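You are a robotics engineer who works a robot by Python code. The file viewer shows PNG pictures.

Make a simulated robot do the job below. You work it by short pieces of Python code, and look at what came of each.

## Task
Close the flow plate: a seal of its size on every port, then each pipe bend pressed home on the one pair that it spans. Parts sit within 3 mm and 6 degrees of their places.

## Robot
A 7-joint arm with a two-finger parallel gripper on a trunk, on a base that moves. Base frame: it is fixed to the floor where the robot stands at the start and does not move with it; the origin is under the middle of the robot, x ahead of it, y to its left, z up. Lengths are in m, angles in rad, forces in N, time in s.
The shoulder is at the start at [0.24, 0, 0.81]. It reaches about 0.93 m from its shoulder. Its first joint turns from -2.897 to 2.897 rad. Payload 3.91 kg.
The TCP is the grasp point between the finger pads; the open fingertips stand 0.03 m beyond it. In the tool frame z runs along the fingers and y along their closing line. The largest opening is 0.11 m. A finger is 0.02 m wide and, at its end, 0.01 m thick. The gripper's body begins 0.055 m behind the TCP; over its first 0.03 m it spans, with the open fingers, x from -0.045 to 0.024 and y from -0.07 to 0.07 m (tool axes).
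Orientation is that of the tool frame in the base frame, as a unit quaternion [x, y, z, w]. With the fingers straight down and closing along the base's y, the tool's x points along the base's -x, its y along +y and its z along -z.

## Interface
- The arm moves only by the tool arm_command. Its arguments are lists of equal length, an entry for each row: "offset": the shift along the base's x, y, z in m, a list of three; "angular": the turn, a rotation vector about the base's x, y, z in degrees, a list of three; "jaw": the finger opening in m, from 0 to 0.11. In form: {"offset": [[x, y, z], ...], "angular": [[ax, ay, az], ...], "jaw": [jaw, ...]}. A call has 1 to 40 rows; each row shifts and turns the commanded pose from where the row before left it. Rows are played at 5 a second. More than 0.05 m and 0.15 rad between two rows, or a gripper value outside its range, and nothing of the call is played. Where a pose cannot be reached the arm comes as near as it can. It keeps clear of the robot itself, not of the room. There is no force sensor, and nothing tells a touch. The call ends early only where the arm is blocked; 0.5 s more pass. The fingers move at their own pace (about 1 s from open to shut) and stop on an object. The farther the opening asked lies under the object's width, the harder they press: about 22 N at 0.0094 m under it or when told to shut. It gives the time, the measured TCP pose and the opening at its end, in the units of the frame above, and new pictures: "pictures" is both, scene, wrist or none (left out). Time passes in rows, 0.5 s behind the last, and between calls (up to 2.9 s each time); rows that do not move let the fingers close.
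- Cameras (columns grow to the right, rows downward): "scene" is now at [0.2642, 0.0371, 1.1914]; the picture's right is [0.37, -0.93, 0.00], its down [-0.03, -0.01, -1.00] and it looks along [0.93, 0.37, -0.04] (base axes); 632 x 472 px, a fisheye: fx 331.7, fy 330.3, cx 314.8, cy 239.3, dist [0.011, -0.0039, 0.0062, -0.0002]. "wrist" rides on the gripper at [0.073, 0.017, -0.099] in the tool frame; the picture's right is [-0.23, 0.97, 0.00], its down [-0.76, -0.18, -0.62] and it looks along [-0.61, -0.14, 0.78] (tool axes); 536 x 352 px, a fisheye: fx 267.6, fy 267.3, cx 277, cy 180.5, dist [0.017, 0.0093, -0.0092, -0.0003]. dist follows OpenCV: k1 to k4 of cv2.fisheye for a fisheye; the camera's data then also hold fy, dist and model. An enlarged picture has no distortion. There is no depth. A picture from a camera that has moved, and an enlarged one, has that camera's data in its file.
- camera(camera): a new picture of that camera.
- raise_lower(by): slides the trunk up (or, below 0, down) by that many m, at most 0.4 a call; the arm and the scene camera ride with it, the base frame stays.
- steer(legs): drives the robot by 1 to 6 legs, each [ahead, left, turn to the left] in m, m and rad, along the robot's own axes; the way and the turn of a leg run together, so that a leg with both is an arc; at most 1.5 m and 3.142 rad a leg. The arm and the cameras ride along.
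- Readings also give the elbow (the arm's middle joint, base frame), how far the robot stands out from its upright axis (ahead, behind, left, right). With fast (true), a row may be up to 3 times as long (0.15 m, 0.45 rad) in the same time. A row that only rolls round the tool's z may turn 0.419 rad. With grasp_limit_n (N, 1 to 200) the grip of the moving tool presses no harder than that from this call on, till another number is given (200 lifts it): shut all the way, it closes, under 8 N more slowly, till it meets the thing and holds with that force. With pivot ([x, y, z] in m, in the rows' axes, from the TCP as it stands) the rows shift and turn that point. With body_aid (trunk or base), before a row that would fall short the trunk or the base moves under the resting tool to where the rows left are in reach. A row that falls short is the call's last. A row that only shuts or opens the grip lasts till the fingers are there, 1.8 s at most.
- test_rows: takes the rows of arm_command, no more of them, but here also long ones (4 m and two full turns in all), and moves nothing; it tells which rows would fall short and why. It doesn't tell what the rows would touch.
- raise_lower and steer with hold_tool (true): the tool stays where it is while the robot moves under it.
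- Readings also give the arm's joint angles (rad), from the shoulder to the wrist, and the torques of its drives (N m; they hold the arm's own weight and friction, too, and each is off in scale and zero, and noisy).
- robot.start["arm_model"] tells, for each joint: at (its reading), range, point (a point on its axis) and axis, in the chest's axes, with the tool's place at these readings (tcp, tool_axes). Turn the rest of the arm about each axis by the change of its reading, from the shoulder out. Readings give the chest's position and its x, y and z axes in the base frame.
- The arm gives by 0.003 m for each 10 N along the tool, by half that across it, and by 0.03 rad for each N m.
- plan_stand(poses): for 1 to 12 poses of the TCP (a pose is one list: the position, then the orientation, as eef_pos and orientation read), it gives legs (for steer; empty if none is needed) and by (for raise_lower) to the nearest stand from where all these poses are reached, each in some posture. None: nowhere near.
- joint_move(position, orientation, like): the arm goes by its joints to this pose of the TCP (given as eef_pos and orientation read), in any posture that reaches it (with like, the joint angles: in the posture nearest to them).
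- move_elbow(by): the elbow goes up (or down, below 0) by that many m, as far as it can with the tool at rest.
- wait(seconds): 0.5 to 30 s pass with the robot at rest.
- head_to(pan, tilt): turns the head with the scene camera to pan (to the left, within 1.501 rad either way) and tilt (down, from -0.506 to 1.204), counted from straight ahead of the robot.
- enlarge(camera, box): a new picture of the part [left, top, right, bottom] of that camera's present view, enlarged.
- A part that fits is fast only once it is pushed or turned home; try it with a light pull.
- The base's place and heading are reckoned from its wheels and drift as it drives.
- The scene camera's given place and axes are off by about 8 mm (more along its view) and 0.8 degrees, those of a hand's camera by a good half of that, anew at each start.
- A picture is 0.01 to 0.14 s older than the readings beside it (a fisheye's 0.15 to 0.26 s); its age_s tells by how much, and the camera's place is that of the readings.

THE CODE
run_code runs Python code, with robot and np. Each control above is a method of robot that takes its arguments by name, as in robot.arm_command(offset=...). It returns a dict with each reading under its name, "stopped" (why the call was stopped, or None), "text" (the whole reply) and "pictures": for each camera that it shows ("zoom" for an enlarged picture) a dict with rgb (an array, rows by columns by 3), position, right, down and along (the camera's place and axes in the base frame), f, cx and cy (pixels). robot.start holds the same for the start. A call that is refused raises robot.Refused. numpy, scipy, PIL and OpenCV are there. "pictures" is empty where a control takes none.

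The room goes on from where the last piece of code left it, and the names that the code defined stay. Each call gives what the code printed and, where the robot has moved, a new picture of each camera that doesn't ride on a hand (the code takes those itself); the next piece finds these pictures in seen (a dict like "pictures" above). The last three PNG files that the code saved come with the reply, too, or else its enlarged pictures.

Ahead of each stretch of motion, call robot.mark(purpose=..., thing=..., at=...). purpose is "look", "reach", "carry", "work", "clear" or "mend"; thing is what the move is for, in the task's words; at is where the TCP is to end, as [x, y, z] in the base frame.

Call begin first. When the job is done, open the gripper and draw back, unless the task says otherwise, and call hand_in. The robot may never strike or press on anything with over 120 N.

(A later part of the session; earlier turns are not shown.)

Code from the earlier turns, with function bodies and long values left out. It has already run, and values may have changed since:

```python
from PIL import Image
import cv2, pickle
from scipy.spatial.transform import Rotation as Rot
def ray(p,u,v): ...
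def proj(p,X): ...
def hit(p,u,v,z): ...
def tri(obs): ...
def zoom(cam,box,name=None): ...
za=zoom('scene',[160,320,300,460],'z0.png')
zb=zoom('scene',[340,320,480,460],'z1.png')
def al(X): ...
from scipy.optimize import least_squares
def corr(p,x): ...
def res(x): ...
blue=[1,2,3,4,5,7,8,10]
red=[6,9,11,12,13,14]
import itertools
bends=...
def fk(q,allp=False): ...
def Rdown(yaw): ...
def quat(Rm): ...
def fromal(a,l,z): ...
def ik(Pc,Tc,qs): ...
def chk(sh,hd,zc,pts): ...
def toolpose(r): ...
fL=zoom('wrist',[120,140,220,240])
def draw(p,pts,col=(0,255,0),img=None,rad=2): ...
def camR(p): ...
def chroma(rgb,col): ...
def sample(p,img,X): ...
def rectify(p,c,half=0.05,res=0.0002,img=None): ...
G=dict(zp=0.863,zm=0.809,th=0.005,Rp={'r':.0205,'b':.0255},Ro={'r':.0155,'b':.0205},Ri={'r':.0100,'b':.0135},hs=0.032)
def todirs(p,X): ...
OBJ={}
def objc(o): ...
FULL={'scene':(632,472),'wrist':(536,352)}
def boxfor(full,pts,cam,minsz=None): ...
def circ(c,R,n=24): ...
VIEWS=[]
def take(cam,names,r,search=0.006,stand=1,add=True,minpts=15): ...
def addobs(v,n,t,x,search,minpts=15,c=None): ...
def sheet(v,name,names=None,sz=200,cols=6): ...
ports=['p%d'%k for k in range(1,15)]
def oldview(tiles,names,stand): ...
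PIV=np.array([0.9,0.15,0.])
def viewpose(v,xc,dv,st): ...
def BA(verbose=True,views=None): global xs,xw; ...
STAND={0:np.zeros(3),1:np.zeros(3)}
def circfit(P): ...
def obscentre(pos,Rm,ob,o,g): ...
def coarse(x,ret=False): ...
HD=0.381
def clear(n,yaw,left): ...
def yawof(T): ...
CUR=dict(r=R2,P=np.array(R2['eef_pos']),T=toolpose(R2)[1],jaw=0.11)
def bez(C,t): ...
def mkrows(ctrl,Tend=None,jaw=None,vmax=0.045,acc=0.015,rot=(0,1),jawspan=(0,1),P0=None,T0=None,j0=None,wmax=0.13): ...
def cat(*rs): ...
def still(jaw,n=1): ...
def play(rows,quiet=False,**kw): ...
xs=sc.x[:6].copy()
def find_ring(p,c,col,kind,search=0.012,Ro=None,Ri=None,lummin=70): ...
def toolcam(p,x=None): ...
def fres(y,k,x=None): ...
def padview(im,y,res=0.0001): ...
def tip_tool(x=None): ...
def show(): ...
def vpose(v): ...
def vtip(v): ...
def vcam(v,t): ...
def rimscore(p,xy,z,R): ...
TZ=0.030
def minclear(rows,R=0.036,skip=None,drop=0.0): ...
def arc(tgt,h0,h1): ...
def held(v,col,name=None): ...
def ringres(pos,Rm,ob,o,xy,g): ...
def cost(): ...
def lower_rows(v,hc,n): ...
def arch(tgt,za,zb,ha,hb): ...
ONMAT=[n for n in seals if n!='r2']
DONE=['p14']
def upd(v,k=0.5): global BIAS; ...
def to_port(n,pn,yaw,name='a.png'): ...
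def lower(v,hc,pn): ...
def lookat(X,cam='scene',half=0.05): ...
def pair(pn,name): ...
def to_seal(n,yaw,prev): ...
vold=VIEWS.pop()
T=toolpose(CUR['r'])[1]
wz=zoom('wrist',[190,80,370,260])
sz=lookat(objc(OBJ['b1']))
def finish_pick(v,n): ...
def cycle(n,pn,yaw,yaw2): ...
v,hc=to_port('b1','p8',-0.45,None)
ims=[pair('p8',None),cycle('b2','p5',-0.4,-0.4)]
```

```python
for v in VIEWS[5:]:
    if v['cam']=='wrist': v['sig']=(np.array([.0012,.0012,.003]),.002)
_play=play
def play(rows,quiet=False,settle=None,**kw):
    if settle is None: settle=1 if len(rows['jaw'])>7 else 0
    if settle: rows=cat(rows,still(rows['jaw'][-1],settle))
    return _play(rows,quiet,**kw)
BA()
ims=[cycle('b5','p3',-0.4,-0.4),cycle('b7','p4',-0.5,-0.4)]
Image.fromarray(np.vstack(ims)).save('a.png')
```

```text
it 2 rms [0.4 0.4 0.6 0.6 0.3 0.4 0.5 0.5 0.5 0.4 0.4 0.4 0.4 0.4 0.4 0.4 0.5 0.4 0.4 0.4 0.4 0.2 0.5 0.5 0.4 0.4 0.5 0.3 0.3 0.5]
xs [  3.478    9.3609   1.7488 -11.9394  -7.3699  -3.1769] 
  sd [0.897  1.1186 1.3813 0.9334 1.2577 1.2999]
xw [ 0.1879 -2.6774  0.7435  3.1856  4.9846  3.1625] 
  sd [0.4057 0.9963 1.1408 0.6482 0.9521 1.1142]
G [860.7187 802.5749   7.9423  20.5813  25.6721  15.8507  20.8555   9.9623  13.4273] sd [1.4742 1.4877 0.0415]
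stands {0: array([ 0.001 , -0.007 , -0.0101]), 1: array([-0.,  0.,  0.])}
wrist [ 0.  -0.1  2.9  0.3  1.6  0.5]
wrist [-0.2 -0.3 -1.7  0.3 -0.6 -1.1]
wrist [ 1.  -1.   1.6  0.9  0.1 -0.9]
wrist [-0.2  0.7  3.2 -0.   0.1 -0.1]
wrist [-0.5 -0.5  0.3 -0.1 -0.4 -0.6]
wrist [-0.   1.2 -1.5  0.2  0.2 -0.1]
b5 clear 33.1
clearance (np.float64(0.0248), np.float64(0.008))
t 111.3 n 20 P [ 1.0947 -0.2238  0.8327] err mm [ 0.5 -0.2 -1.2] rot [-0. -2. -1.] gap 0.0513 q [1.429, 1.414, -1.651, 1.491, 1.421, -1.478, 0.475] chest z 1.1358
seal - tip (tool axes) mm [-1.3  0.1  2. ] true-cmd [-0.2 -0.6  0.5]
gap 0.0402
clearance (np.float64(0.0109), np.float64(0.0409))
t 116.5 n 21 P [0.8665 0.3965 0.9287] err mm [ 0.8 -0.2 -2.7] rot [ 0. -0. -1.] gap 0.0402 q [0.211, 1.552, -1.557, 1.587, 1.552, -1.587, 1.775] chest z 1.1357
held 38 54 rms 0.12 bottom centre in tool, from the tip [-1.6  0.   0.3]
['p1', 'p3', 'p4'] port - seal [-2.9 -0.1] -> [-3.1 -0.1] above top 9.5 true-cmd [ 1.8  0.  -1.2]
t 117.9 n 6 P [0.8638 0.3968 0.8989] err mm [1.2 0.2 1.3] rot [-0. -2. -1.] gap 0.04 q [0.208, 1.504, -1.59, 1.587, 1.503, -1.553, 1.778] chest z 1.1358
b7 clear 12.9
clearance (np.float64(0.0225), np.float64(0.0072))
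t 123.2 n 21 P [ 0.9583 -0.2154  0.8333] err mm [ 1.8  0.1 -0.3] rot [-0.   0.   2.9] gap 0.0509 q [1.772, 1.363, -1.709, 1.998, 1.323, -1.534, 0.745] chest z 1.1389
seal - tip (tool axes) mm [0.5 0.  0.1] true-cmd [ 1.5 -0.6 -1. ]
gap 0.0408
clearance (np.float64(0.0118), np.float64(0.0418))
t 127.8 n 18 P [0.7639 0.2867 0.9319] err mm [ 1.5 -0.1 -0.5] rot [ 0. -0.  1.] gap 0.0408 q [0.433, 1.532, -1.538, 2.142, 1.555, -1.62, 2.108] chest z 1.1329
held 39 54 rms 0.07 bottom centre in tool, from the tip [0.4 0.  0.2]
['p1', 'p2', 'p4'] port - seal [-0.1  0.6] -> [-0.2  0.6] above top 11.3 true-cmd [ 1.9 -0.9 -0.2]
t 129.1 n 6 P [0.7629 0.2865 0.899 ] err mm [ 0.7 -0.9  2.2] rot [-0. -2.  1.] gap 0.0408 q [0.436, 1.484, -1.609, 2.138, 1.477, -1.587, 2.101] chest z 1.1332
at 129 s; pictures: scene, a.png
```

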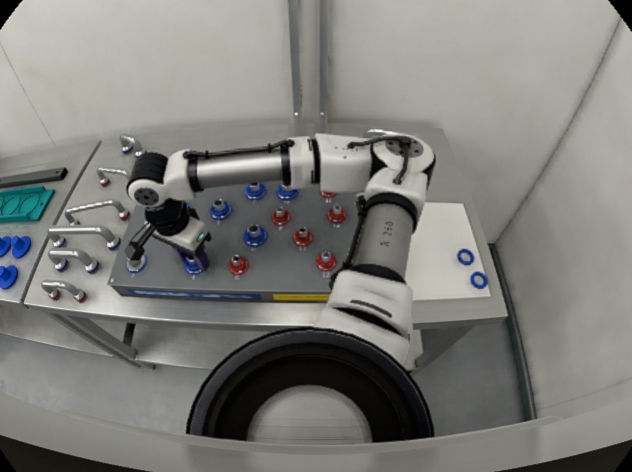

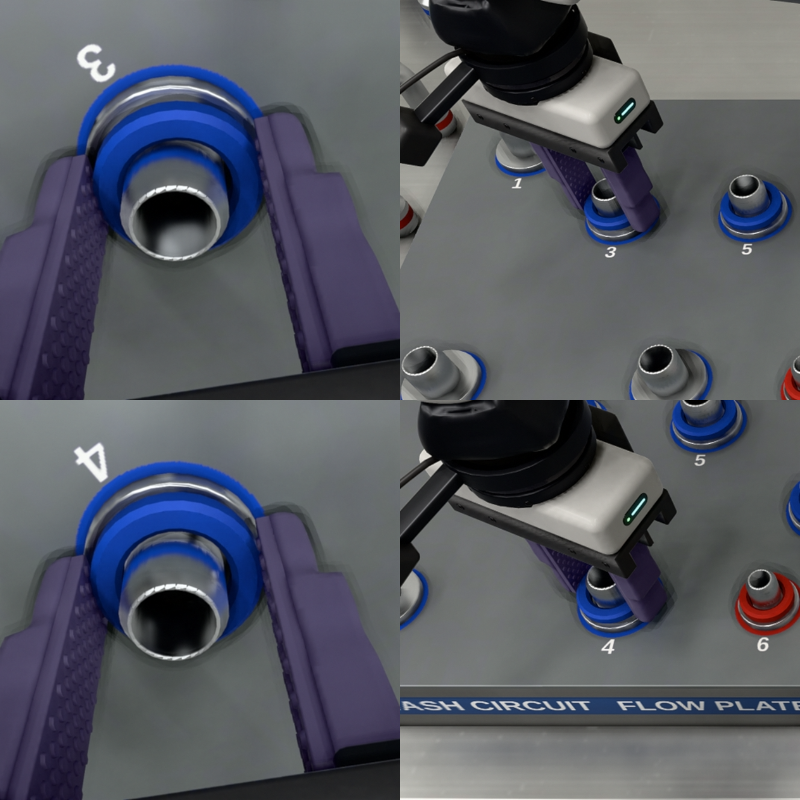

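```python
BE={}
for k,vv in bends.items():
    e=[]
    for a in vv:
        q=corr(a[0],xs); X=hit(q,a[1],a[2],G['zm']-.001+0.014); st=STAND[0]
        e.append((PIV+Rot.from_rotvec([0,0,st[2]]).as_matrix()@(X-PIV))[:2]+st[:2])
    BE[k]=np.array(e); print(k,BE[k].ravel(),np.linalg.norm(e[0]-e[1]))
def bend_tiles(v,names=None):
    full=vcam(v,v['full']); W,H=FULL[v['cam']]; v.setdefault('bt',{})
    for k in (names or BE):
        for i in (0,1):
            c=np.r_[BE[k][i],.82]; uv=proj(full,c)
            if 10<uv[0]<W-10 and 10<uv[1]<H-10 and (c-full['position'])@full['along']>0.03:
                v['bt'][(k,i)]=zoom(v['cam'],boxfor(full,circ(c,.04),v['cam']))
    return list(v['bt'])
def cycle(n,pn,yaw,yaw2):
    v=to_seal(n,yaw,DONE[-1]); finish_pick(v,n); print(bend_tiles(v,['B4']))
    vs=take('scene',ONMAT+[p for p in ports if p not in DONE]+['p6','p8','p7','p10','p9','p4','p3','p5'],CUR['r'],search=.004); bend_tiles(vs)
    vs['obs']={k:o for k,o in vs['obs'].items() if k in ports}
    VIEWS.remove(v) if False else None
    VIEWS[-1],VIEWS[-2]=VIEWS[-2],VIEWS[-1]
    v,hc=to_port(n,pn,yaw2,None); print(bend_tiles(v)); Image.fromarray(v['full']['rgb']).resize((1072,704)).save('w_%s.png'%pn)
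    lower(v,hc,pn)
    return pair(pn,None)
ims=[cycle('b6','p2',-0.4,-0.1),cycle('b8','p1',-0.4,0.2)]
Image.fromarray(np.vstack(ims)).save('a.png')
```

```text
R1 [0.5433 0.6354 0.5793 0.5505] 0.09223309708671439
B1 [0.6175 0.6833 0.6572 0.5773] 0.11319234581799713
B2 [0.6609 0.7469 0.7384 0.5629] 0.19959777533630038
R2 [0.7339 0.7451 0.8221 0.598 ] 0.171548488090882
R3 [0.8967 0.7677 0.9167 0.6414] 0.12788509449601893
B3 [1.0459 0.8095 1.0369 0.732 ] 0.07805133882792306
B4 [ 1.2946  0.0862  1.3237 -0.0595] 0.14862727181229873
b6 clear 19.4
clearance (np.float64(0.0214), np.float64(0.0061))
t 134.4 n 21 P [ 1.0324 -0.2419  0.8332] err mm [ 2.2 -1.2 -0.7] rot [-0. -2.  1.] gap 0.0508 q [1.62, 1.339, -1.628, 1.712, 1.332, -1.546, 0.501] chest z 1.1403
seal - tip (tool axes) mm [-0.2  1.1  0.3] true-cmd [ 1.1 -1.9 -0.8]
[('B4', 1)]
gap 0.0397
clearance (np.float64(0.0116), np.float64(0.0416))
t 140.1 n 23 P [0.7083 0.4191 0.9308] err mm [ 1.1 -1.1 -1.7] rot [-2.3  1.7 -4. ] gap 0.0397 q [0.026, 1.494, -1.515, 1.794, 1.51, -1.642, 1.869] chest z 1.1367
held 38 60 rms 0.15 bottom centre in tool, from the tip [-0.4  0.   0.3]
['p2'] port - seal [-0.4 -1.3] -> [-0.1 -1.6] above top 8.8 true-cmd [ 1.4 -0.1 -2.3]
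[('B1', 1), ('B2', 1), ('R2', 1), ('R3', 0), ('R3', 1), ('B3', 0), ('B3', 1), ('B4', 0), ('B4', 1)]
t 141.5 n 6 P [0.7074 0.4187 0.8971] err mm [ 0.3  0.1 -2.3] rot [-2.3  1.7 -4. ] gap 0.0397 q [0.03, 1.447, -1.559, 1.792, 1.454, -1.609, 1.864] chest z 1.1367
b8 clear 1000
clearance (np.float64(0.032), np.float64(0.0083))
t 147.4 n 24 P [ 0.9812 -0.2815  0.8322] err mm [ 1.3 -0.5 -2.1] rot [-0.  0. -3.] gap 0.051 q [1.791, 1.344, -1.662, 1.824, 1.328, -1.541, 0.449] chest z 1.1411
seal - tip (tool axes) mm [0.9 0.2 0.1] true-cmd [ 2.1 -1.1 -1.1]
[('B4', 1)]
gap 0.041
clearance (np.float64(0.0123), np.float64(0.0423))
t 153.2 n 24 P [0.8924 0.4969 0.9318] err mm [ 1.  -1.1 -1.6] rot [ 1.7 -5.7 -0.8] gap 0.041 q [-0.099, 1.503, -1.487, 1.086, 1.466, -1.613, 0.983] chest z 1.1461
held 39 54 rms 0.14 bottom centre in tool, from the tip [ 0.9  0.1 -0.2]
['p1'] port - seal [1.2 0.4] -> [1.  0.4] above top 10.7 true-cmd [ 1.3 -0.9 -1.9]
[('R2', 1), ('R3', 0), ('R3', 1), ('B3', 0), ('B3', 1), ('B4', 0)]
t 154.7 n 6 P [0.8934 0.4973 0.8978] err mm [ 1.  -1.2 -0.9] rot [ 1.7 -5.7 -0.8] gap 0.041 q [-0.103, 1.452, -1.501, 1.07, 1.428, -1.573, 0.97] chest z 1.1461
at 155 s; pictures: scene, w_p2.png, w_p1.png, a.png
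```

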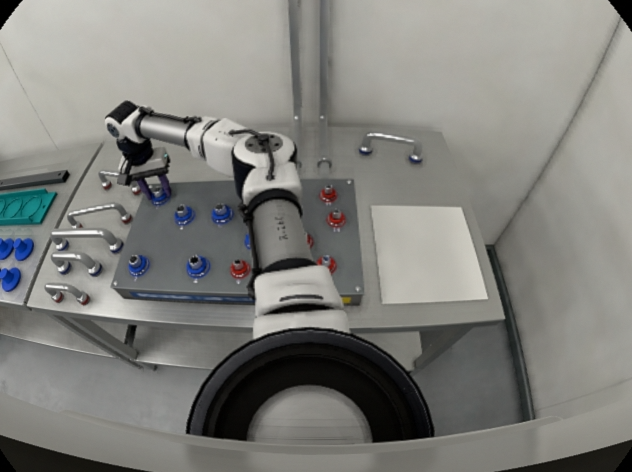

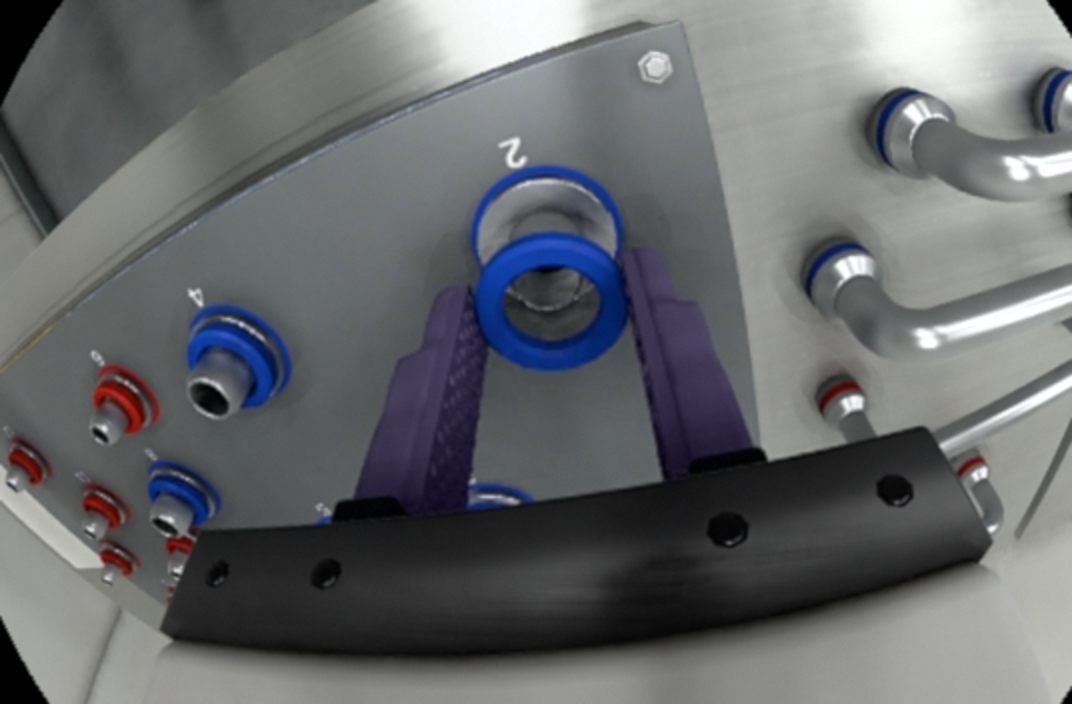

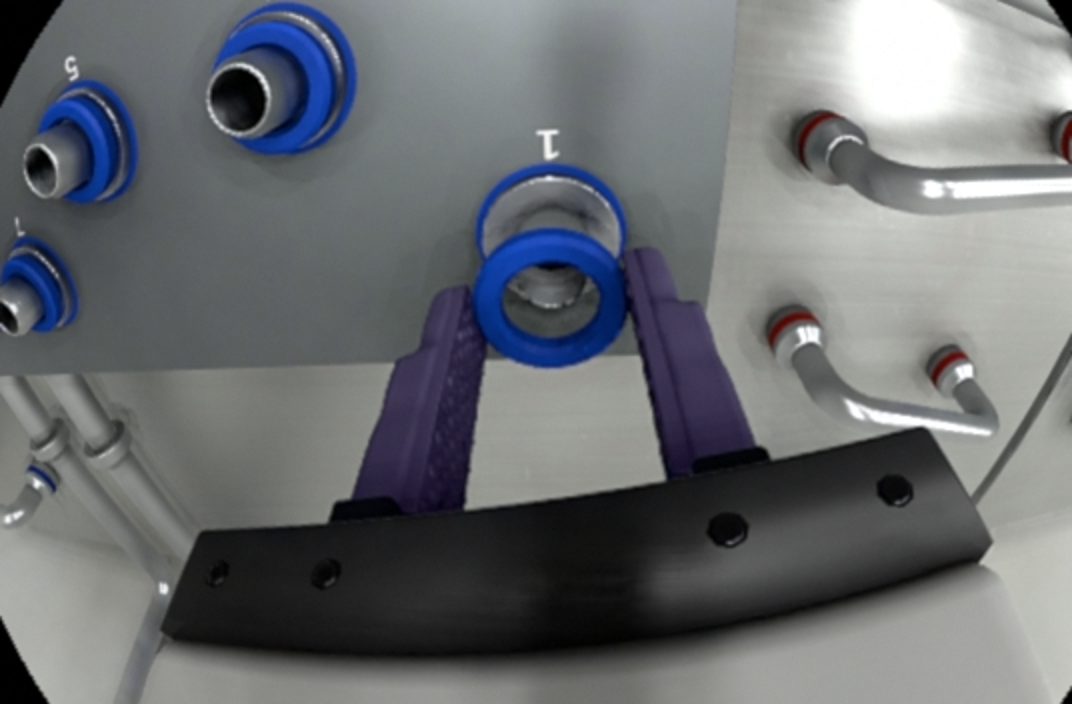

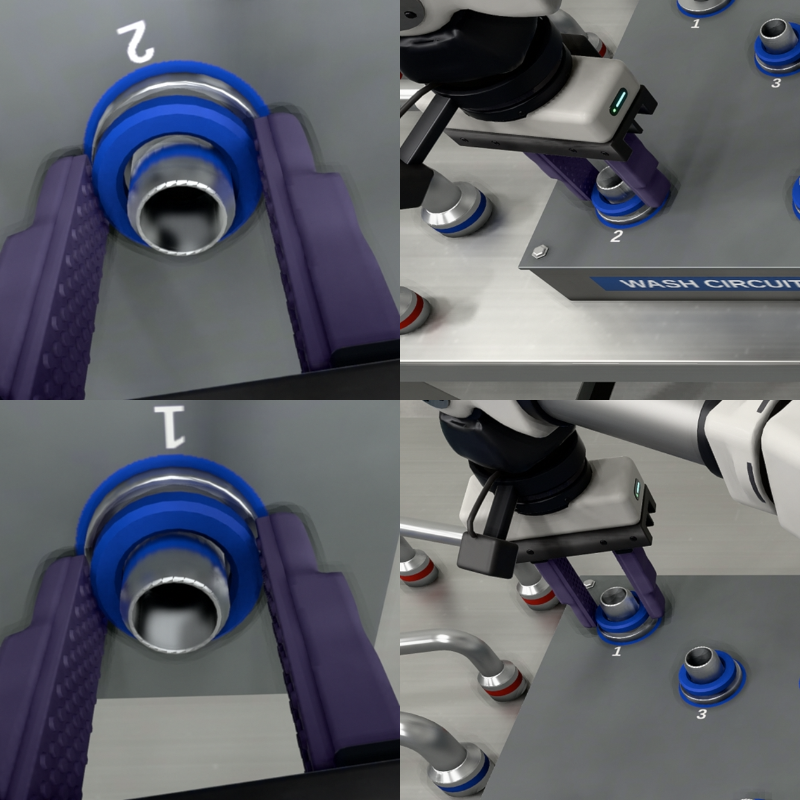

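```python
vp1=VIEWS[-1]; vs2=VIEWS[-3]; vp2=VIEWS[-4]; vs1=VIEWS[-6]
print([v['cam'] for v in (vp1,vs2,vp2,vs1)], list(vs2['bt']))
for a,b in [(11,14),(6,12),(9,13),(5,8),(1,2),(7,10),(3,4)]:
    d=OBJ['p%d'%b]['xy']-OBJ['p%d'%a]['xy']; print(a,b,round(np.linalg.norm(d)*1000,2),round(np.arctan2(d[1],d[0])-HD,3))
for grp in (blue,red):
    print(sorted([(float(round(1000*np.linalg.norm(OBJ['p%d'%a]['xy']-OBJ['p%d'%b]['xy']),1)),a,b) for a,b in itertools.combinations(grp,2)]))
t1=[vp2['bt'][('B2',1)]['rgb'],vp1['bt'][('R3',1)]['rgb'],cv2.resize(vs2['bt'][('B4',0)]['rgb'],(536,536)),cv2.resize(vs2['bt'][('R1',1)]['rgb'],(536,536))]
Image.fromarray(np.vstack([np.hstack(t1[:2]),np.hstack(t1[2:])])).save('a.png')
```

```text
['wrist', 'scene', 'wrist', 'scene'] [('R1', 0), ('R1', 1), ('B1', 0), ('B1', 1), ('B2', 0), ('B2', 1), ('R2', 0), ('R2', 1), ('R3', 0), ('R3', 1), ('B3', 0), ('B3', 1), ('B4', 0), ('B4', 1)]
11 14 92.37 -0.866
6 12 172.59 -1.511
9 13 130.21 -0.922
5 8 112.5 -2.245
1 2 200.34 -3.12
7 10 74.8 -1.583
3 4 150.29 -2.7
[(74.8, 7, 10), (92.7, 5, 7), (93.3, 3, 5), (104.4, 1, 3), (112.5, 5, 8), (127.9, 7, 8), (135.4, 4, 8), (139.8, 8, 10), (141.7, 4, 5), (143.4, 2, 4), (150.3, 3, 4), (158.2, 5, 10), (158.8, 2, 3), (176.8, 3, 7), (186.6, 1, 5), (193.2, 3, 8), (200.3, 1, 2), (220.6, 4, 7), (222.4, 2, 5), (247.4, 1, 4), (248.2, 3, 10), (250.0, 1, 7), (263.0, 4, 10), (269.5, 2, 8), (294.8, 1, 8), (315.0, 2, 7), (324.8, 1, 10), (375.8, 2, 10)]
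[(72.6, 9, 11), (74.0, 11, 12), (74.1, 13, 14), (92.4, 11, 14), (119.6, 9, 14), (119.6, 12, 14), (130.2, 9, 13), (142.7, 6, 11), (143.1, 11, 13), (143.4, 6, 9), (146.6, 9, 12), (172.6, 6, 12), (189.8, 12, 13), (233.8, 6, 14), (269.2, 6, 13)]
at 155 s; pictures: a.png
```

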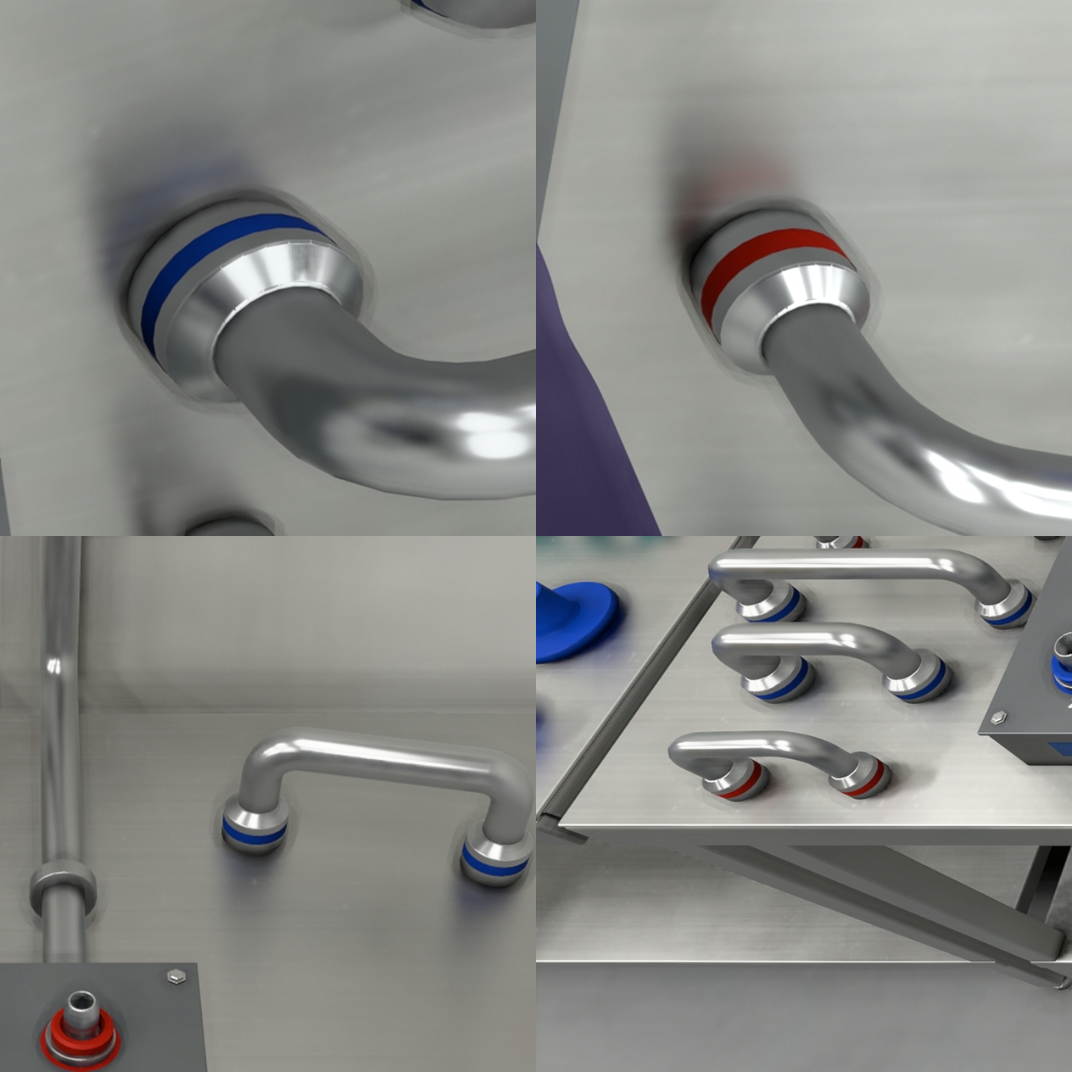

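```python
BG=dict(R={'r':.0165,'b':.021},b0=0.8125,b1=0.8215)
def band_edges(p,xy,col,z0,z1,search=0.006,R=None):
    R=R or BG['R'][col]; ch=chroma(p['rgb'],col)
    vd=p['position'][:2]-xy; a0=np.arctan2(vd[1],vd[0])
    ang=a0+np.radians(np.linspace(-70,70,29)); U=np.stack([np.cos(ang),np.sin(ang),0*ang],1)
    if search>0:
        g=np.arange(-search,search+1e-9,0.0005); D=np.stack(np.broadcast_arrays(g[:,None],g[None,:],0),-1).reshape(-1,1,3)
        m=np.clip(ch-15,0,50); ang2=a0+np.radians(np.linspace(-85,85,35)); U2=np.stack([np.cos(ang2),np.sin(ang2),0*ang2],1)
        sc=0
        for z,w in ((z0+.001,1),(z1-.001,1),((z0+z1)/2,1),(z0-.0015,-.7),(z1+.0015,-.7)):
            sc=sc+w*np.nan_to_num(sample(p,m,np.r_[xy,z]+D+U2[None]*R)).mean(1)
        if sc.max()<25: return None
        xy=xy+D[sc.argmax(),0,:2]
    zs=np.arange(z0-.007,z1+.007,0.00005); X=np.r_[xy,0]+U[:,None]*R+zs[None,:,None]*np.array([0,0,1.])
    prof=sample(p,ch,X); lo=[];hi=[]
    f32=p['rgb'].astype(np.float32); pur=sample(p,(f32[...,0]+f32[...,2])/2-f32[...,1],X)
    for a in range(len(ang)):
        f=prof[a]
        if np.isnan(f).any(): continue
        mid=(zs>z0+.001)&(zs<z1-.001); pk=np.percentile(f[mid],70)
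        if pk<30: continue
        i=np.where(mid)[0][np.argmin(np.abs(f[mid]-pk))]
        for sg,lst in ((-1,lo),(1,hi)):
            bgm=(zs<z0-.002)&(zs>z0-.004) if sg<0 else (zs>z1+.0015)&(zs<z1+.003); bg=np.median(f[bgm])
            if bg>0.45*pk or np.median(pur[a][bgm])>8: continue
            lv=(pk+bg)/2; k=i
            while 0<k<len(f)-1 and f[k]>lv: k+=sg
            if abs(zs[k]-(z0 if sg<0 else z1))<0.003: lst.append(X[a,k]-np.array([0,0,sg*.000025]))
    if len(lo)+len(hi)<12: return None
    return xy,np.array(lo).reshape(-1,3),np.array(hi).reshape(-1,3)
def band_obs(v,key,search=.008,z=None,xy=None):
    p=vcam(v,v['bt'][key]); f=band_edges(p,BE[key[0]][key[1]] if xy is None else xy,key[0][0].lower(),*(z or (BG['b0'],BG['b1'])),search)
    if f is None: return None
    return f[0],[todirs(p,x) if len(x) else np.zeros((0,3)) for x in f[1:]]
def band_res(v,ob,xy,R,z0,z1):
    pos,Rm=vpose(v); out=[]
    for d,z in zip(ob,(z0,z1)):
        w=d@Rm.T; P=pos+w*((z-pos[2])/w[:,2:]); dist=np.linalg.norm(np.r_[xy,z]-pos)
        out.append((np.linalg.norm(P[:,:2]-xy,axis=1)-R)/(0.0001+0.0005*dist))
    return np.concatenate(out)
def fit_bends(views,verbose=True):
    obs=[]
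    for v in views:
        for key in v['bt']:
            o=band_obs(v,key)
            if o: obs.append((v,key,o))
    keys=sorted({k for _,k,_ in obs}); x0=[BG['R']['r'],BG['R']['b'],BG['b0'],BG['b1']]
    for k in keys: x0+=list(np.mean([o[0] for _,kk,o in obs if kk==k],0))
    def fr(x,split=False):
        out=[band_res(v,o[1],x[4+2*keys.index(k):6+2*keys.index(k)],x[0] if k[0][0]=='R' else x[1],x[2],x[3]) for v,k,o in obs]
        return out if split else np.concatenate(out)
    s_=least_squares(fr,x0,loss='cauchy',f_scale=1.,x_scale=.001); x=s_.x
    if verbose: print(x[:4]*1000,[(v['cam'][0],k,len(e),round(float(np.median(np.abs(e))),1)) for (v,k,o),e in zip(obs,fr(x,True))])
    BG['R']=dict(r=x[0],b=x[1]); BG['b0'],BG['b1']=x[2:4]
    for i,k in enumerate(keys): BE[k[0]][k[1]]=x[4+2*i:6+2*i]
for k in [('B4',0),('B4',1),('R3',0),('R3',1),('B3',0),('B3',1)]: vp2['bt'].pop(k,None)
for k in [('B4',0),('B3',0),('B3',1)]: vp1['bt'].pop(k,None)
for _ in range(2): fit_bends([vs1,vs2,vp1,vp2])
for k in BE: print(k,BE[k].ravel(),np.linalg.norm(BE[k][0]-BE[k][1]))
```

```text
[ 15.3134  20.1542 807.9696 814.6539] [('s', ('R1', 0), 42, 0.3), ('s', ('R1', 1), 45, 0.1), ('s', ('B1', 0), 39, 0.3), ('s', ('B1', 1), 46, 1.0), ('s', ('B2', 0), 42, 0.3), ('s', ('B2', 1), 46, 0.4), ('s', ('R2', 1), 42, 0.6), ('s', ('R3', 0), 45, 0.6), ('s', ('R3', 1), 45, 0.1), ('s', ('B3', 0), 42, 0.2), ('s', ('B3', 1), 46, 0.3), ('s', ('B4', 0), 43, 0.1), ('s', ('B4', 1), 49, 0.1), ('s', ('R1', 0), 42, 0.3), ('s', ('R1', 1), 43, 0.1), ('s', ('B1', 0), 43, 0.2), ('s', ('B1', 1), 42, 0.7), ('s', ('B2', 0), 36, 0.4), ('s', ('B2', 1), 52, 0.2), ('s', ('R2', 1), 40, 0.2), ('s', ('R3', 0), 44, 0.1), ('s', ('R3', 1), 45, 0.1), ('s', ('B3', 0), 45, 0.2), ('s', ('B3', 1), 45, 0.3), ('s', ('B4', 0), 43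, 0.2), ('s', ('B4', 1), 46, 0.1), ('w', ('R2', 1), 35, 0.2), ('w', ('R3', 0), 43, 0.3), ('w', ('R3', 1), 37, 0.2), ('w', ('B1', 1), 40, 0.6), ('w', ('B2', 1), 37, 0.3), ('w', ('R2', 1), 44, 0.9)]
[ 15.309   20.149  807.9763 814.615 ] [('s', ('R1', 0), 56, 0.2), ('s', ('R1', 1), 58, 0.1), ('s', ('B1', 0), 56, 0.3), ('s', ('B1', 1), 56, 0.9), ('s', ('B2', 0), 52, 0.3), ('s', ('B2', 1), 58, 0.4), ('s', ('R2', 0), 18, 0.2), ('s', ('R2', 1), 58, 0.5), ('s', ('R3', 0), 58, 0.6), ('s', ('R3', 1), 58, 0.1), ('s', ('B3', 0), 58, 0.2), ('s', ('B3', 1), 58, 0.2), ('s', ('B4', 0), 58, 0.1), ('s', ('B4', 1), 58, 0.1), ('s', ('R1', 0), 56, 0.3), ('s', ('R1', 1), 58, 0.1), ('s', ('B1', 0), 56, 0.3), ('s', ('B1', 1), 58, 0.7), ('s', ('B2', 0), 54, 0.3), ('s', ('B2', 1), 58, 0.2), ('s', ('R2', 0), 18, 0.3), ('s', ('R2', 1), 58, 0.2), ('s', ('R3', 0), 58, 0.2), ('s', ('R3', 1), 58, 0.1), ('s', ('B3', 0), 58, 0.2), ('s', ('B3', 1), 58, 0.2), ('s', ('B4', 0), 58, 0.2), ('s', ('B4', 1), 58, 0.1), ('w', ('R2', 1), 58, 0.3), ('w', ('R3', 0), 58, 0.2), ('w', ('R3', 1), 58, 0.2), ('w', ('B1', 1), 56, 0.5), ('w', ('B2', 1), 52, 0.2), ('w', ('R2', 1), 58, 0.8)]
R1 [0.5448 0.6408 0.5813 0.5564] 0.09202070098464285
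B1 [0.6194 0.6881 0.6616 0.5839] 0.11240919560784325
B2 [0.6682 0.7556 0.7431 0.5695] 0.2005448683535954
R2 [0.7368 0.7514 0.8271 0.6042] 0.17265056468489307
R3 [0.9029 0.7771 0.9229 0.6484] 0.13022529654317902
B3 [1.0518 0.8163 1.0458 0.7415] 0.07507849620163241
B4 [ 1.3097  0.0882  1.338  -0.0593] 0.15019145309812437
at 155 s; pictures: none, as the robot has not moved
```

```python
def sideview(p,e0,e1,res=0.00025,z0=.79,z1=.90,ext=.03):
    u=(e1-e0); Ln=np.linalg.norm(u); u=u/Ln
    ss=np.arange(-ext,Ln+ext,res); zs=np.arange(z1,z0,-res)
    X=np.stack(np.broadcast_arrays(e0[0]+u[0]*ss[None],e0[1]+u[1]*ss[None],zs[:,None]),-1)
    im=np.stack([np.nan_to_num(sample(p,p['rgb'][...,k].astype(np.float32),X)) for k in range(3)],-1).astype(np.uint8)
    for z in np.arange(.80,.90,.01): im[int(round((z1-z)/res)),::5]=(0,255,0)
    for s_ in (0,Ln): im[::5,int(round((s_+ext)/res))]=(0,255,0)
    nrm=np.array([-u[1],u[0]]); d=np.r_[(e0+e1)/2,.87]-p['position']; print('elev',np.degrees(np.arctan2(-d[2],abs(d[:2]@nrm))))
    return im
def old(t):
    v=dict(cam='scene',pos=np.array(t['position']),R=camR(t),stand=0); return vcam(v,t)
a=sideview(old(zb),*BE['B4']); b=sideview(vcam(vs2,vs2['bt'][('B4',1)]),*BE['B4']); c=sideview(old(za),*BE['R3']); d=sideview(vcam(vs2,vs2['bt'][('R3',1)]),*BE['R3'])
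W_=max(x.shape[1] for x in (a,b,c,d)); pad=lambda x:np.pad(x,((0,0),(0,W_-x.shape[1]),(0,0)))
Image.fromarray(np.vstack([np.hstack([pad(a),pad(c)]),np.hstack([pad(b),pad(d)])])).save('a.png')
```

```text
elev 16.78035622198046
elev 35.81989609449776
elev 22.789889912499202
elev 49.561259629424136
at 155 s; pictures: a.png
```

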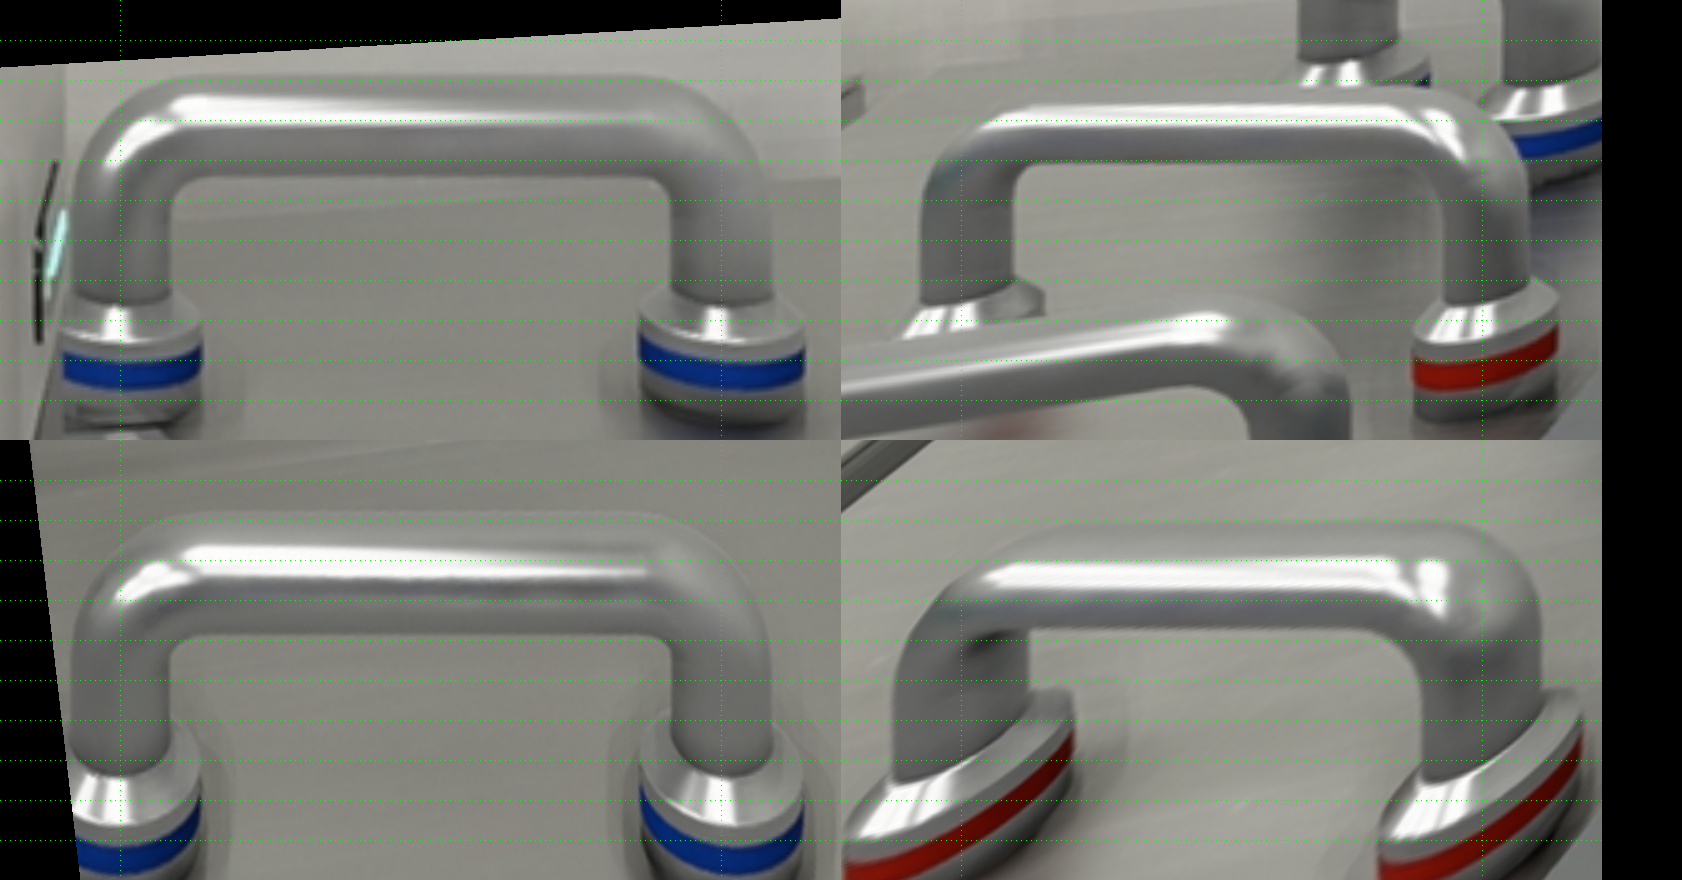

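```python
BG['d0']=BG['b0']-G['zm']; BG['d1']=BG['b1']-G['zm']
_ringres=ringres
def ringres(pos,Rm,ob,o,xy,g):
    if o['kind']!='band': return _ringres(pos,Rm,ob,o,xy,g)
    out=[]
    for d,z in zip(ob,(g['zm']+BG['d0'],g['zm']+BG['d1'])):
        w=d@Rm.T; P=pos+w*((z-pos[2])/w[:,2:]); dist=np.linalg.norm(np.r_[xy,z]-pos)
        out.append((np.linalg.norm(P[:,:2]-xy,axis=1)-BG['R'][o['col']])/(0.0001+0.0005*dist)*0.4)
    return np.concatenate(out)
for k in BE:
    for i in (0,1): OBJ[k+'_%d'%i]=dict(kind='band',col=k[0].lower(),xy=BE[k][i].copy())
def add_bands(v,search=.004):
    for key in v['bt']:
        n=key[0]+'_%d'%key[1]; p=vcam(v,v['bt'][key]); d=np.r_[OBJ[n]['xy'],.81]-p['position']
        if np.hypot(*d[:2])/abs(d[2])<0.2: continue
        o=band_obs(v,key,search,z=(G['zm']+BG['d0'],G['zm']+BG['d1']),xy=OBJ[n]['xy'])
        if o: v['obs'][n]=tuple(o[1]); v['tiles'][n]=v['bt'][key]
def syncBE():
    for k in BE: BE[k]=np.array([OBJ[k+'_%d'%i]['xy'] for i in (0,1)])
for v in (vs1,vs2,vp1,vp2): add_bands(v)
BA(); syncBE()
ONTAB=list(BE); SEATED=[]
PAIR={'R1':(11,14),'R2':(6,12),'R3':(9,13),'B1':(5,8),'B2':(1,2),'B3':(7,10),'B4':(3,4)}
PD={'r':.018,'b':.025}
def ZT(): return G['zm']-0.0025
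def wrap(a): return (a+np.pi)%(2*np.pi)-np.pi
def lineyaw(e,near):
    d=e[1]-e[0]; a=np.arctan2(d[1],d[0]); return near+wrap(2*(a-near))/2
def pe(k): return np.array([OBJ['p%d'%i]['xy'] for i in PAIR[k]])
k='R1'; yaw=lineyaw(BE[k],HD+1.6); c=BE[k].mean(0)
tgt=np.r_[c,0.93]-np.array([.0013,-.0006,0])
rows=mkrows(arch(tgt,G['zp']+.03+TZ+.002,0,0.975,0.975),Rdown(yaw),0.06,rot=(.1,.95),jawspan=(.3,1),acc=0.012,j0=0.051)
print(yaw-HD,len(rows['jaw']),minclear(rows,R=.045,skip='p1'),robot.test_rows(**rows)['text'])
robot.mark(purpose='clear',thing='seal on port 1',at=[float(x) for x in CUR['P']])
play(still(0.051),quiet=True)
robot.mark(purpose='reach',thing='short red pipe bend',at=[float(c[0]),float(c[1]),0.868])
r=play(rows,settle=2)
def look(r,names=None,scene=True,wrist=True,search=.004):
    out=[]
    for cam in ['scene']*scene+['wrist']*wrist:
        v=take(cam,names or ports,r,search=search,stand=max(STAND),minpts=18)
        bend_tiles(v,ONTAB) if ONTAB else v.setdefault('bt',{}); add_bands(v,search); out.append(v)
        if not v['obs']: VIEWS.pop()
        print(cam,list(v['obs']))
    return out
vs,v=look(r); BA(); syncBE()
Image.fromarray(v['full']['rgb']).resize((1072,704)).save('a.png'); sheet(v,'b.png',sz=240,cols=5); sheet(vs,'c.png',sz=150,cols=8)
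```

```text
it 2 rms [0.4 0.4 0.6 0.6 0.3 0.4 0.5 0.5 0.4 0.4 0.4 0.4 0.4 0.4 0.4 0.4 0.5 0.4 0.4 0.3 0.4 0.3 0.5 0.5 0.4 0.4 0.4 0.3 0.3 0.5 0.4 0.5 0.2 0.5 0.2 0.3 0.3 0.2 0.3
 0.3]
xs [  3.839    9.3961   1.4897 -11.9942  -7.7155  -3.9034] 
  sd [0.7176 1.0441 1.2662 0.801  0.9601 0.9192]
xw [ 0.0943 -2.6498  0.7698  3.2883  5.6658  2.7043] 
  sd [0.3824 0.9766 1.1319 0.6049 0.7226 0.7689]
G [861.083  802.976    7.927   20.5769  25.6679  15.8506  20.8608   9.9577  13.4184] sd [1.404  1.4079 0.0392]
stands {0: array([ 0.0011, -0.0071, -0.0099]), 1: array([-0.,  0.,  0.])}
scene [-0.1  0.  -0.1 -0.3  0.2 -0.2]
wrist [-0.7 -0.1 -1.3 -0.3  0.7  1. ]
wrist [-0.5  1.2 -0.5  1.4  0.9 -1. ]
scene [-0.1 -0.   0.  -0.3  0.3 -0.3]
wrist [ 0.1 -0.  -0.1 -0.1 -0.1  0. ]
wrist [ 0.6 -0.3 -0.5  0.5  0.2 -0.1]
1.5979301302464317 20 (np.float64(0.048), np.float64(0.0076)) every row is in reach
t 160.0 n 22 P [0.5627 0.5975 0.9277] err mm [ 1.  -1.6 -2.3] rot [ 1.7 -1.1 -6.7] gap 0.0601 q [-0.641, 1.524, -1.518, 1.058, 1.506, -1.593, 0.105] chest z 1.144
scene ['p3', 'p5', 'p6', 'p7', 'p8', 'p9', 'p10', 'p11', 'p12', 'p13', 'p14', 'R1_0', 'R1_1', 'B1_0', 'B1_1', 'B2_0', 'B2_1', 'B3_0', 'B3_1', 'B4_0', 'B4_1']
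wrist ['R1_0', 'B1_0', 'B1_1', 'B2_0', 'B2_1', 'R2_1', 'R3_0']
it 3 rms [0.4 0.4 0.6 0.6 0.3 0.4 0.5 0.5 0.4 0.4 0.5 0.4 0.4 0.4 0.4 0.4 0.5 0.4 0.4 0.3 0.4 0.3 0.5 0.5 0.4 0.4 0.4 0.3 0.3 0.5 0.4 0.5 0.2 0.5 0.2 0.3 0.3 0.2 0.3
 0.3 0.2 0.3]
xs [  4.0503   9.5258   1.4193 -12.0406  -7.8225  -3.9908] 
  sd [0.6344 0.9751 1.2251 0.7411 0.8795 0.8457]
xw [-0.0411 -2.7116  0.7648  3.2908  5.8398  2.5805] 
  sd [0.3304 0.9244 1.1041 0.5808 0.683  0.7207]
G [861.0971 803.0023   7.9259  20.5765  25.6681  15.8497  20.8594   9.957   13.4172] sd [1.3964 1.3994 0.0391]
stands {0: array([ 0.0011, -0.0071, -0.0098]), 1: array([0., 0., 0.])}
wrist [-0.6  1.2 -0.4  1.4  0.8 -1.1]
scene [-0.   0.1  0.1 -0.4  0.4 -0.3]
wrist [ 0.2 -0.  -0.1 -0.1 -0.1  0. ]
wrist [ 0.5 -0.3 -0.5  0.5  0.2 -0.1]
scene [-0.1 -0.3 -0.3  0.   0.2 -0.3]
wrist [ 0.4  0.4 -0.5  0.3  0.8 -0.1]
at 160 s; pictures: scene, a.png, b.png, c.png
```

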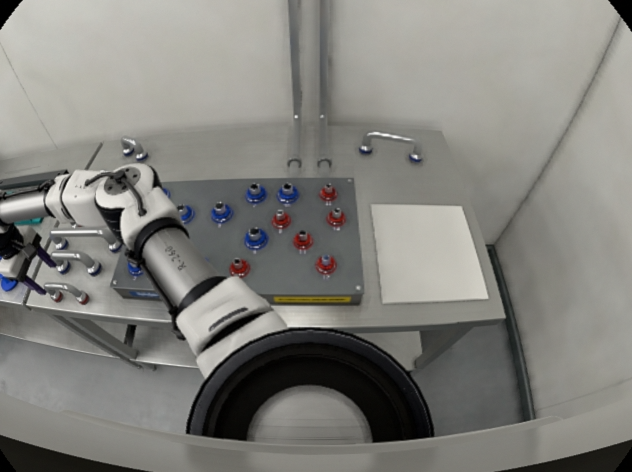

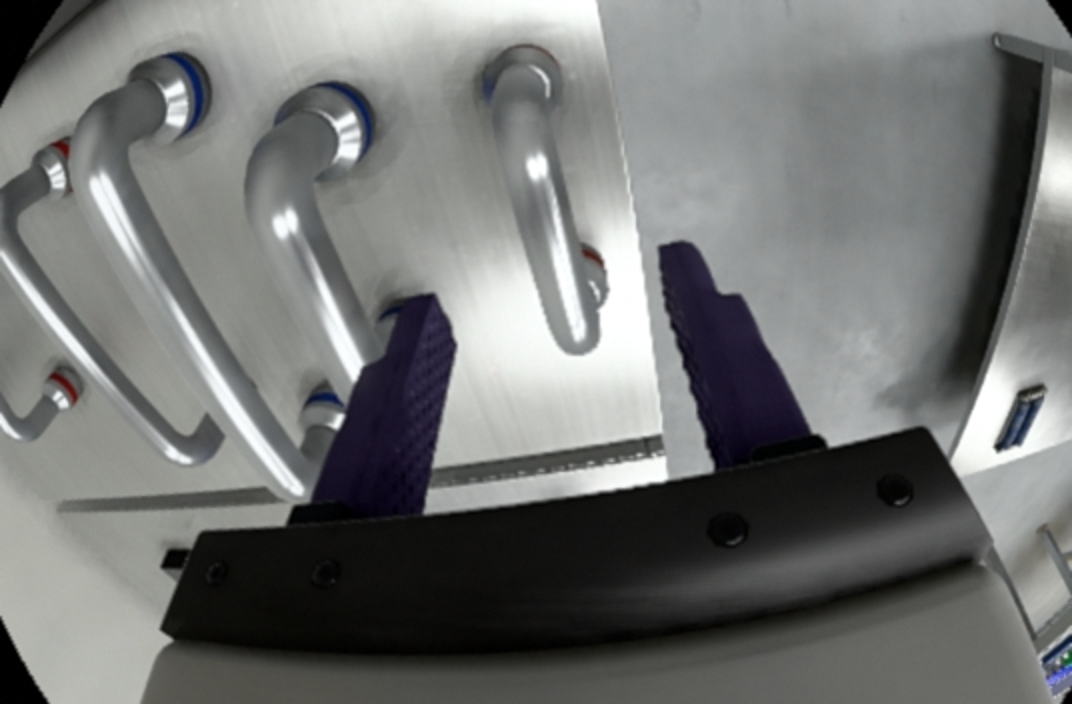

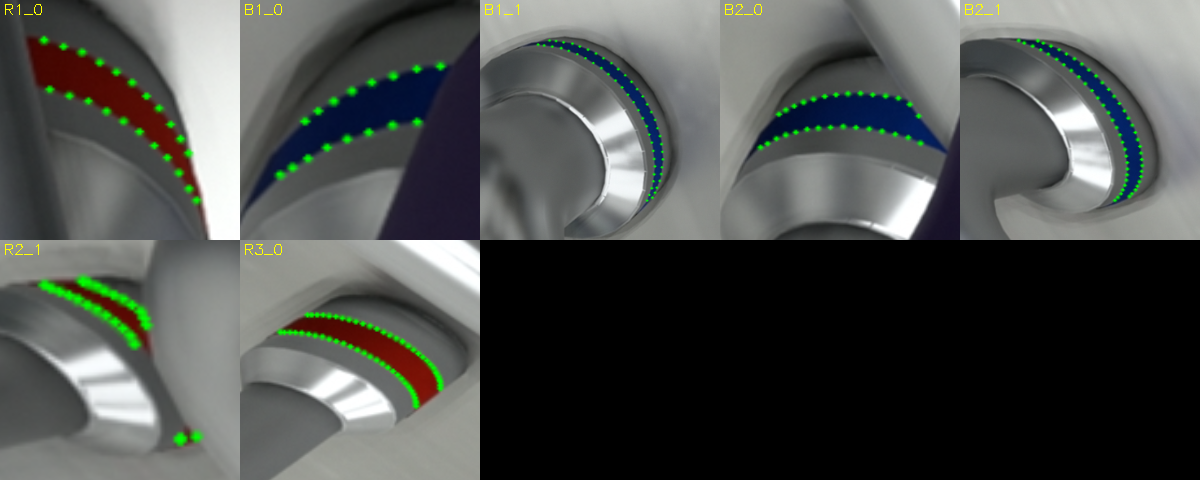

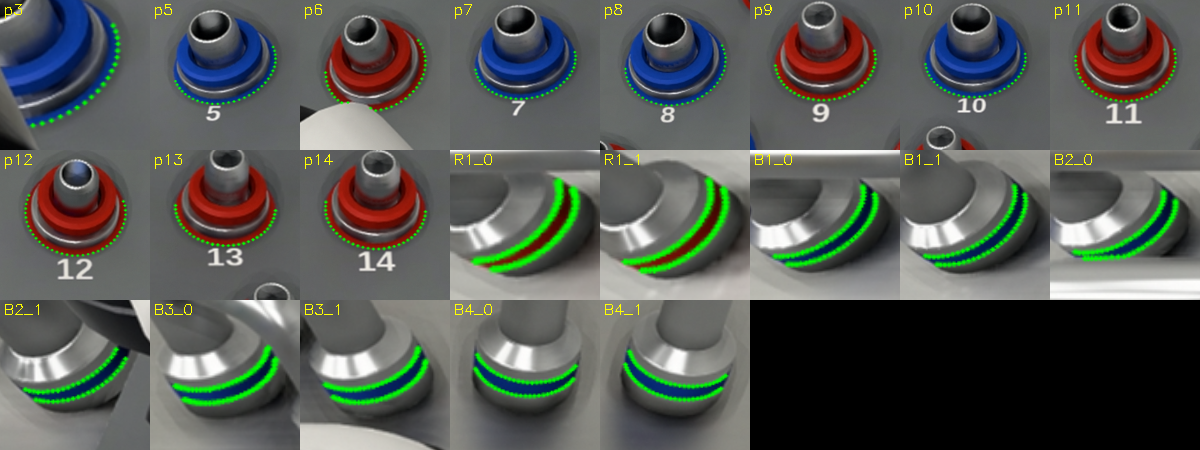

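```python
AXH=0.068; RB=0.022; GZ=0.005
def vtool(v):
    pos,Rm=vpose(v); T=Rm@camR(toolcam(fL)).T; return vtip(v)-T@np.array([0,0,TZ]),T
def bend_pts(p,e0,e1,col,up=np.array([0,0,1.])):
    u=(e1-e0); Ln=np.linalg.norm(u); u=u/Ln; C=[];Tn=[]
    for z in np.arange(.03,AXH-RB,.004): C+=[e0+up*z,e1+up*z]; Tn+=[up,up]
    for a in np.linspace(0,np.pi/2,8):
        for e,sg in ((e0,1),(e1,-1)):
            C.append(e+up*(AXH-RB+RB*np.sin(a))+sg*u*RB*(1-np.cos(a))); Tn.append(up*np.cos(a)+sg*u*np.sin(a))
    for s_ in np.arange(RB,Ln-RB,.005): C.append(e0+up*AXH+u*s_); Tn.append(u)
    C=np.array(C); n=np.cross(np.array(Tn),C-p['position']); n/=np.linalg.norm(n,axis=1)[:,None]
    pts=[C+n*PD[col]/2,C-n*PD[col]/2]
    for e in (e0,e1): pts.append(circ(e+up*.020,BG['R'][col],30))
    return np.vstack(pts)
def down_to_bend(v,k):
    P,T=vtool(v); c=BE[k].mean(0); tgt=np.r_[c,ZT()+AXH+GZ]
    dR=Rdown(lineyaw(BE[k],yawof(T)))@T.T; d=tgt-P
    print('shift',np.round(d*1000,1),'rot',np.round(Rot.from_matrix(dR).as_rotvec()*1000,1))
    rows=mkrows([CUR['P']+np.r_[d[:2],d[2]*.4],CUR['P']+d],dR@CUR['T'],PD[k[0].lower()]+0.022,acc=0.008,rot=(0,.6))
    return play(rows,settle=1)
def inhand(v,k):
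    P,T=vtool(v); E=np.array([T.T@(np.r_[e,ZT()]-P) for e in BE[k]]); E=E[np.argsort(-E[:,0])]
    return E,T.T@np.array([0,0,1.])
def overlay_held(v,E,up,col,box=[150,0,400,250]):
    t=zoom('wrist',box); p=toolcam(t); return draw(p,bend_pts(p,E[0],E[1],col,up),rad=1)
r=down_to_bend(v,'R1')
v,=look(r,scene=False); BA(False); syncBE()
E,up=inhand(v,'R1'); print(E*1000,up)
Image.fromarray(overlay_held(v,E,up,'r')).resize((900,900)).save('a.png')
```

```text
shift [ -0.8   0.3 -54.8] rot [ 0.8 -2.5  5.2]
t 161.6 n 7 P [0.5618 0.5981 0.8738] err mm [ 0.9 -1.3 -1.4] rot [-1.4  5.3 -3. ] gap 0.0399 q [-0.654, 1.442, -1.539, 1.028, 1.447, -1.531, 0.082] chest z 1.144
wrist ['R1_0', 'R1_1', 'B1_0', 'B1_1', 'B2_1', 'R2_0']
[[ 47.6276   0.0941  74.2552]
 [-44.4408  -0.1435  74.3258]] [-0.0008  0.0006 -1.    ]
at 162 s; pictures: scene, a.png
```

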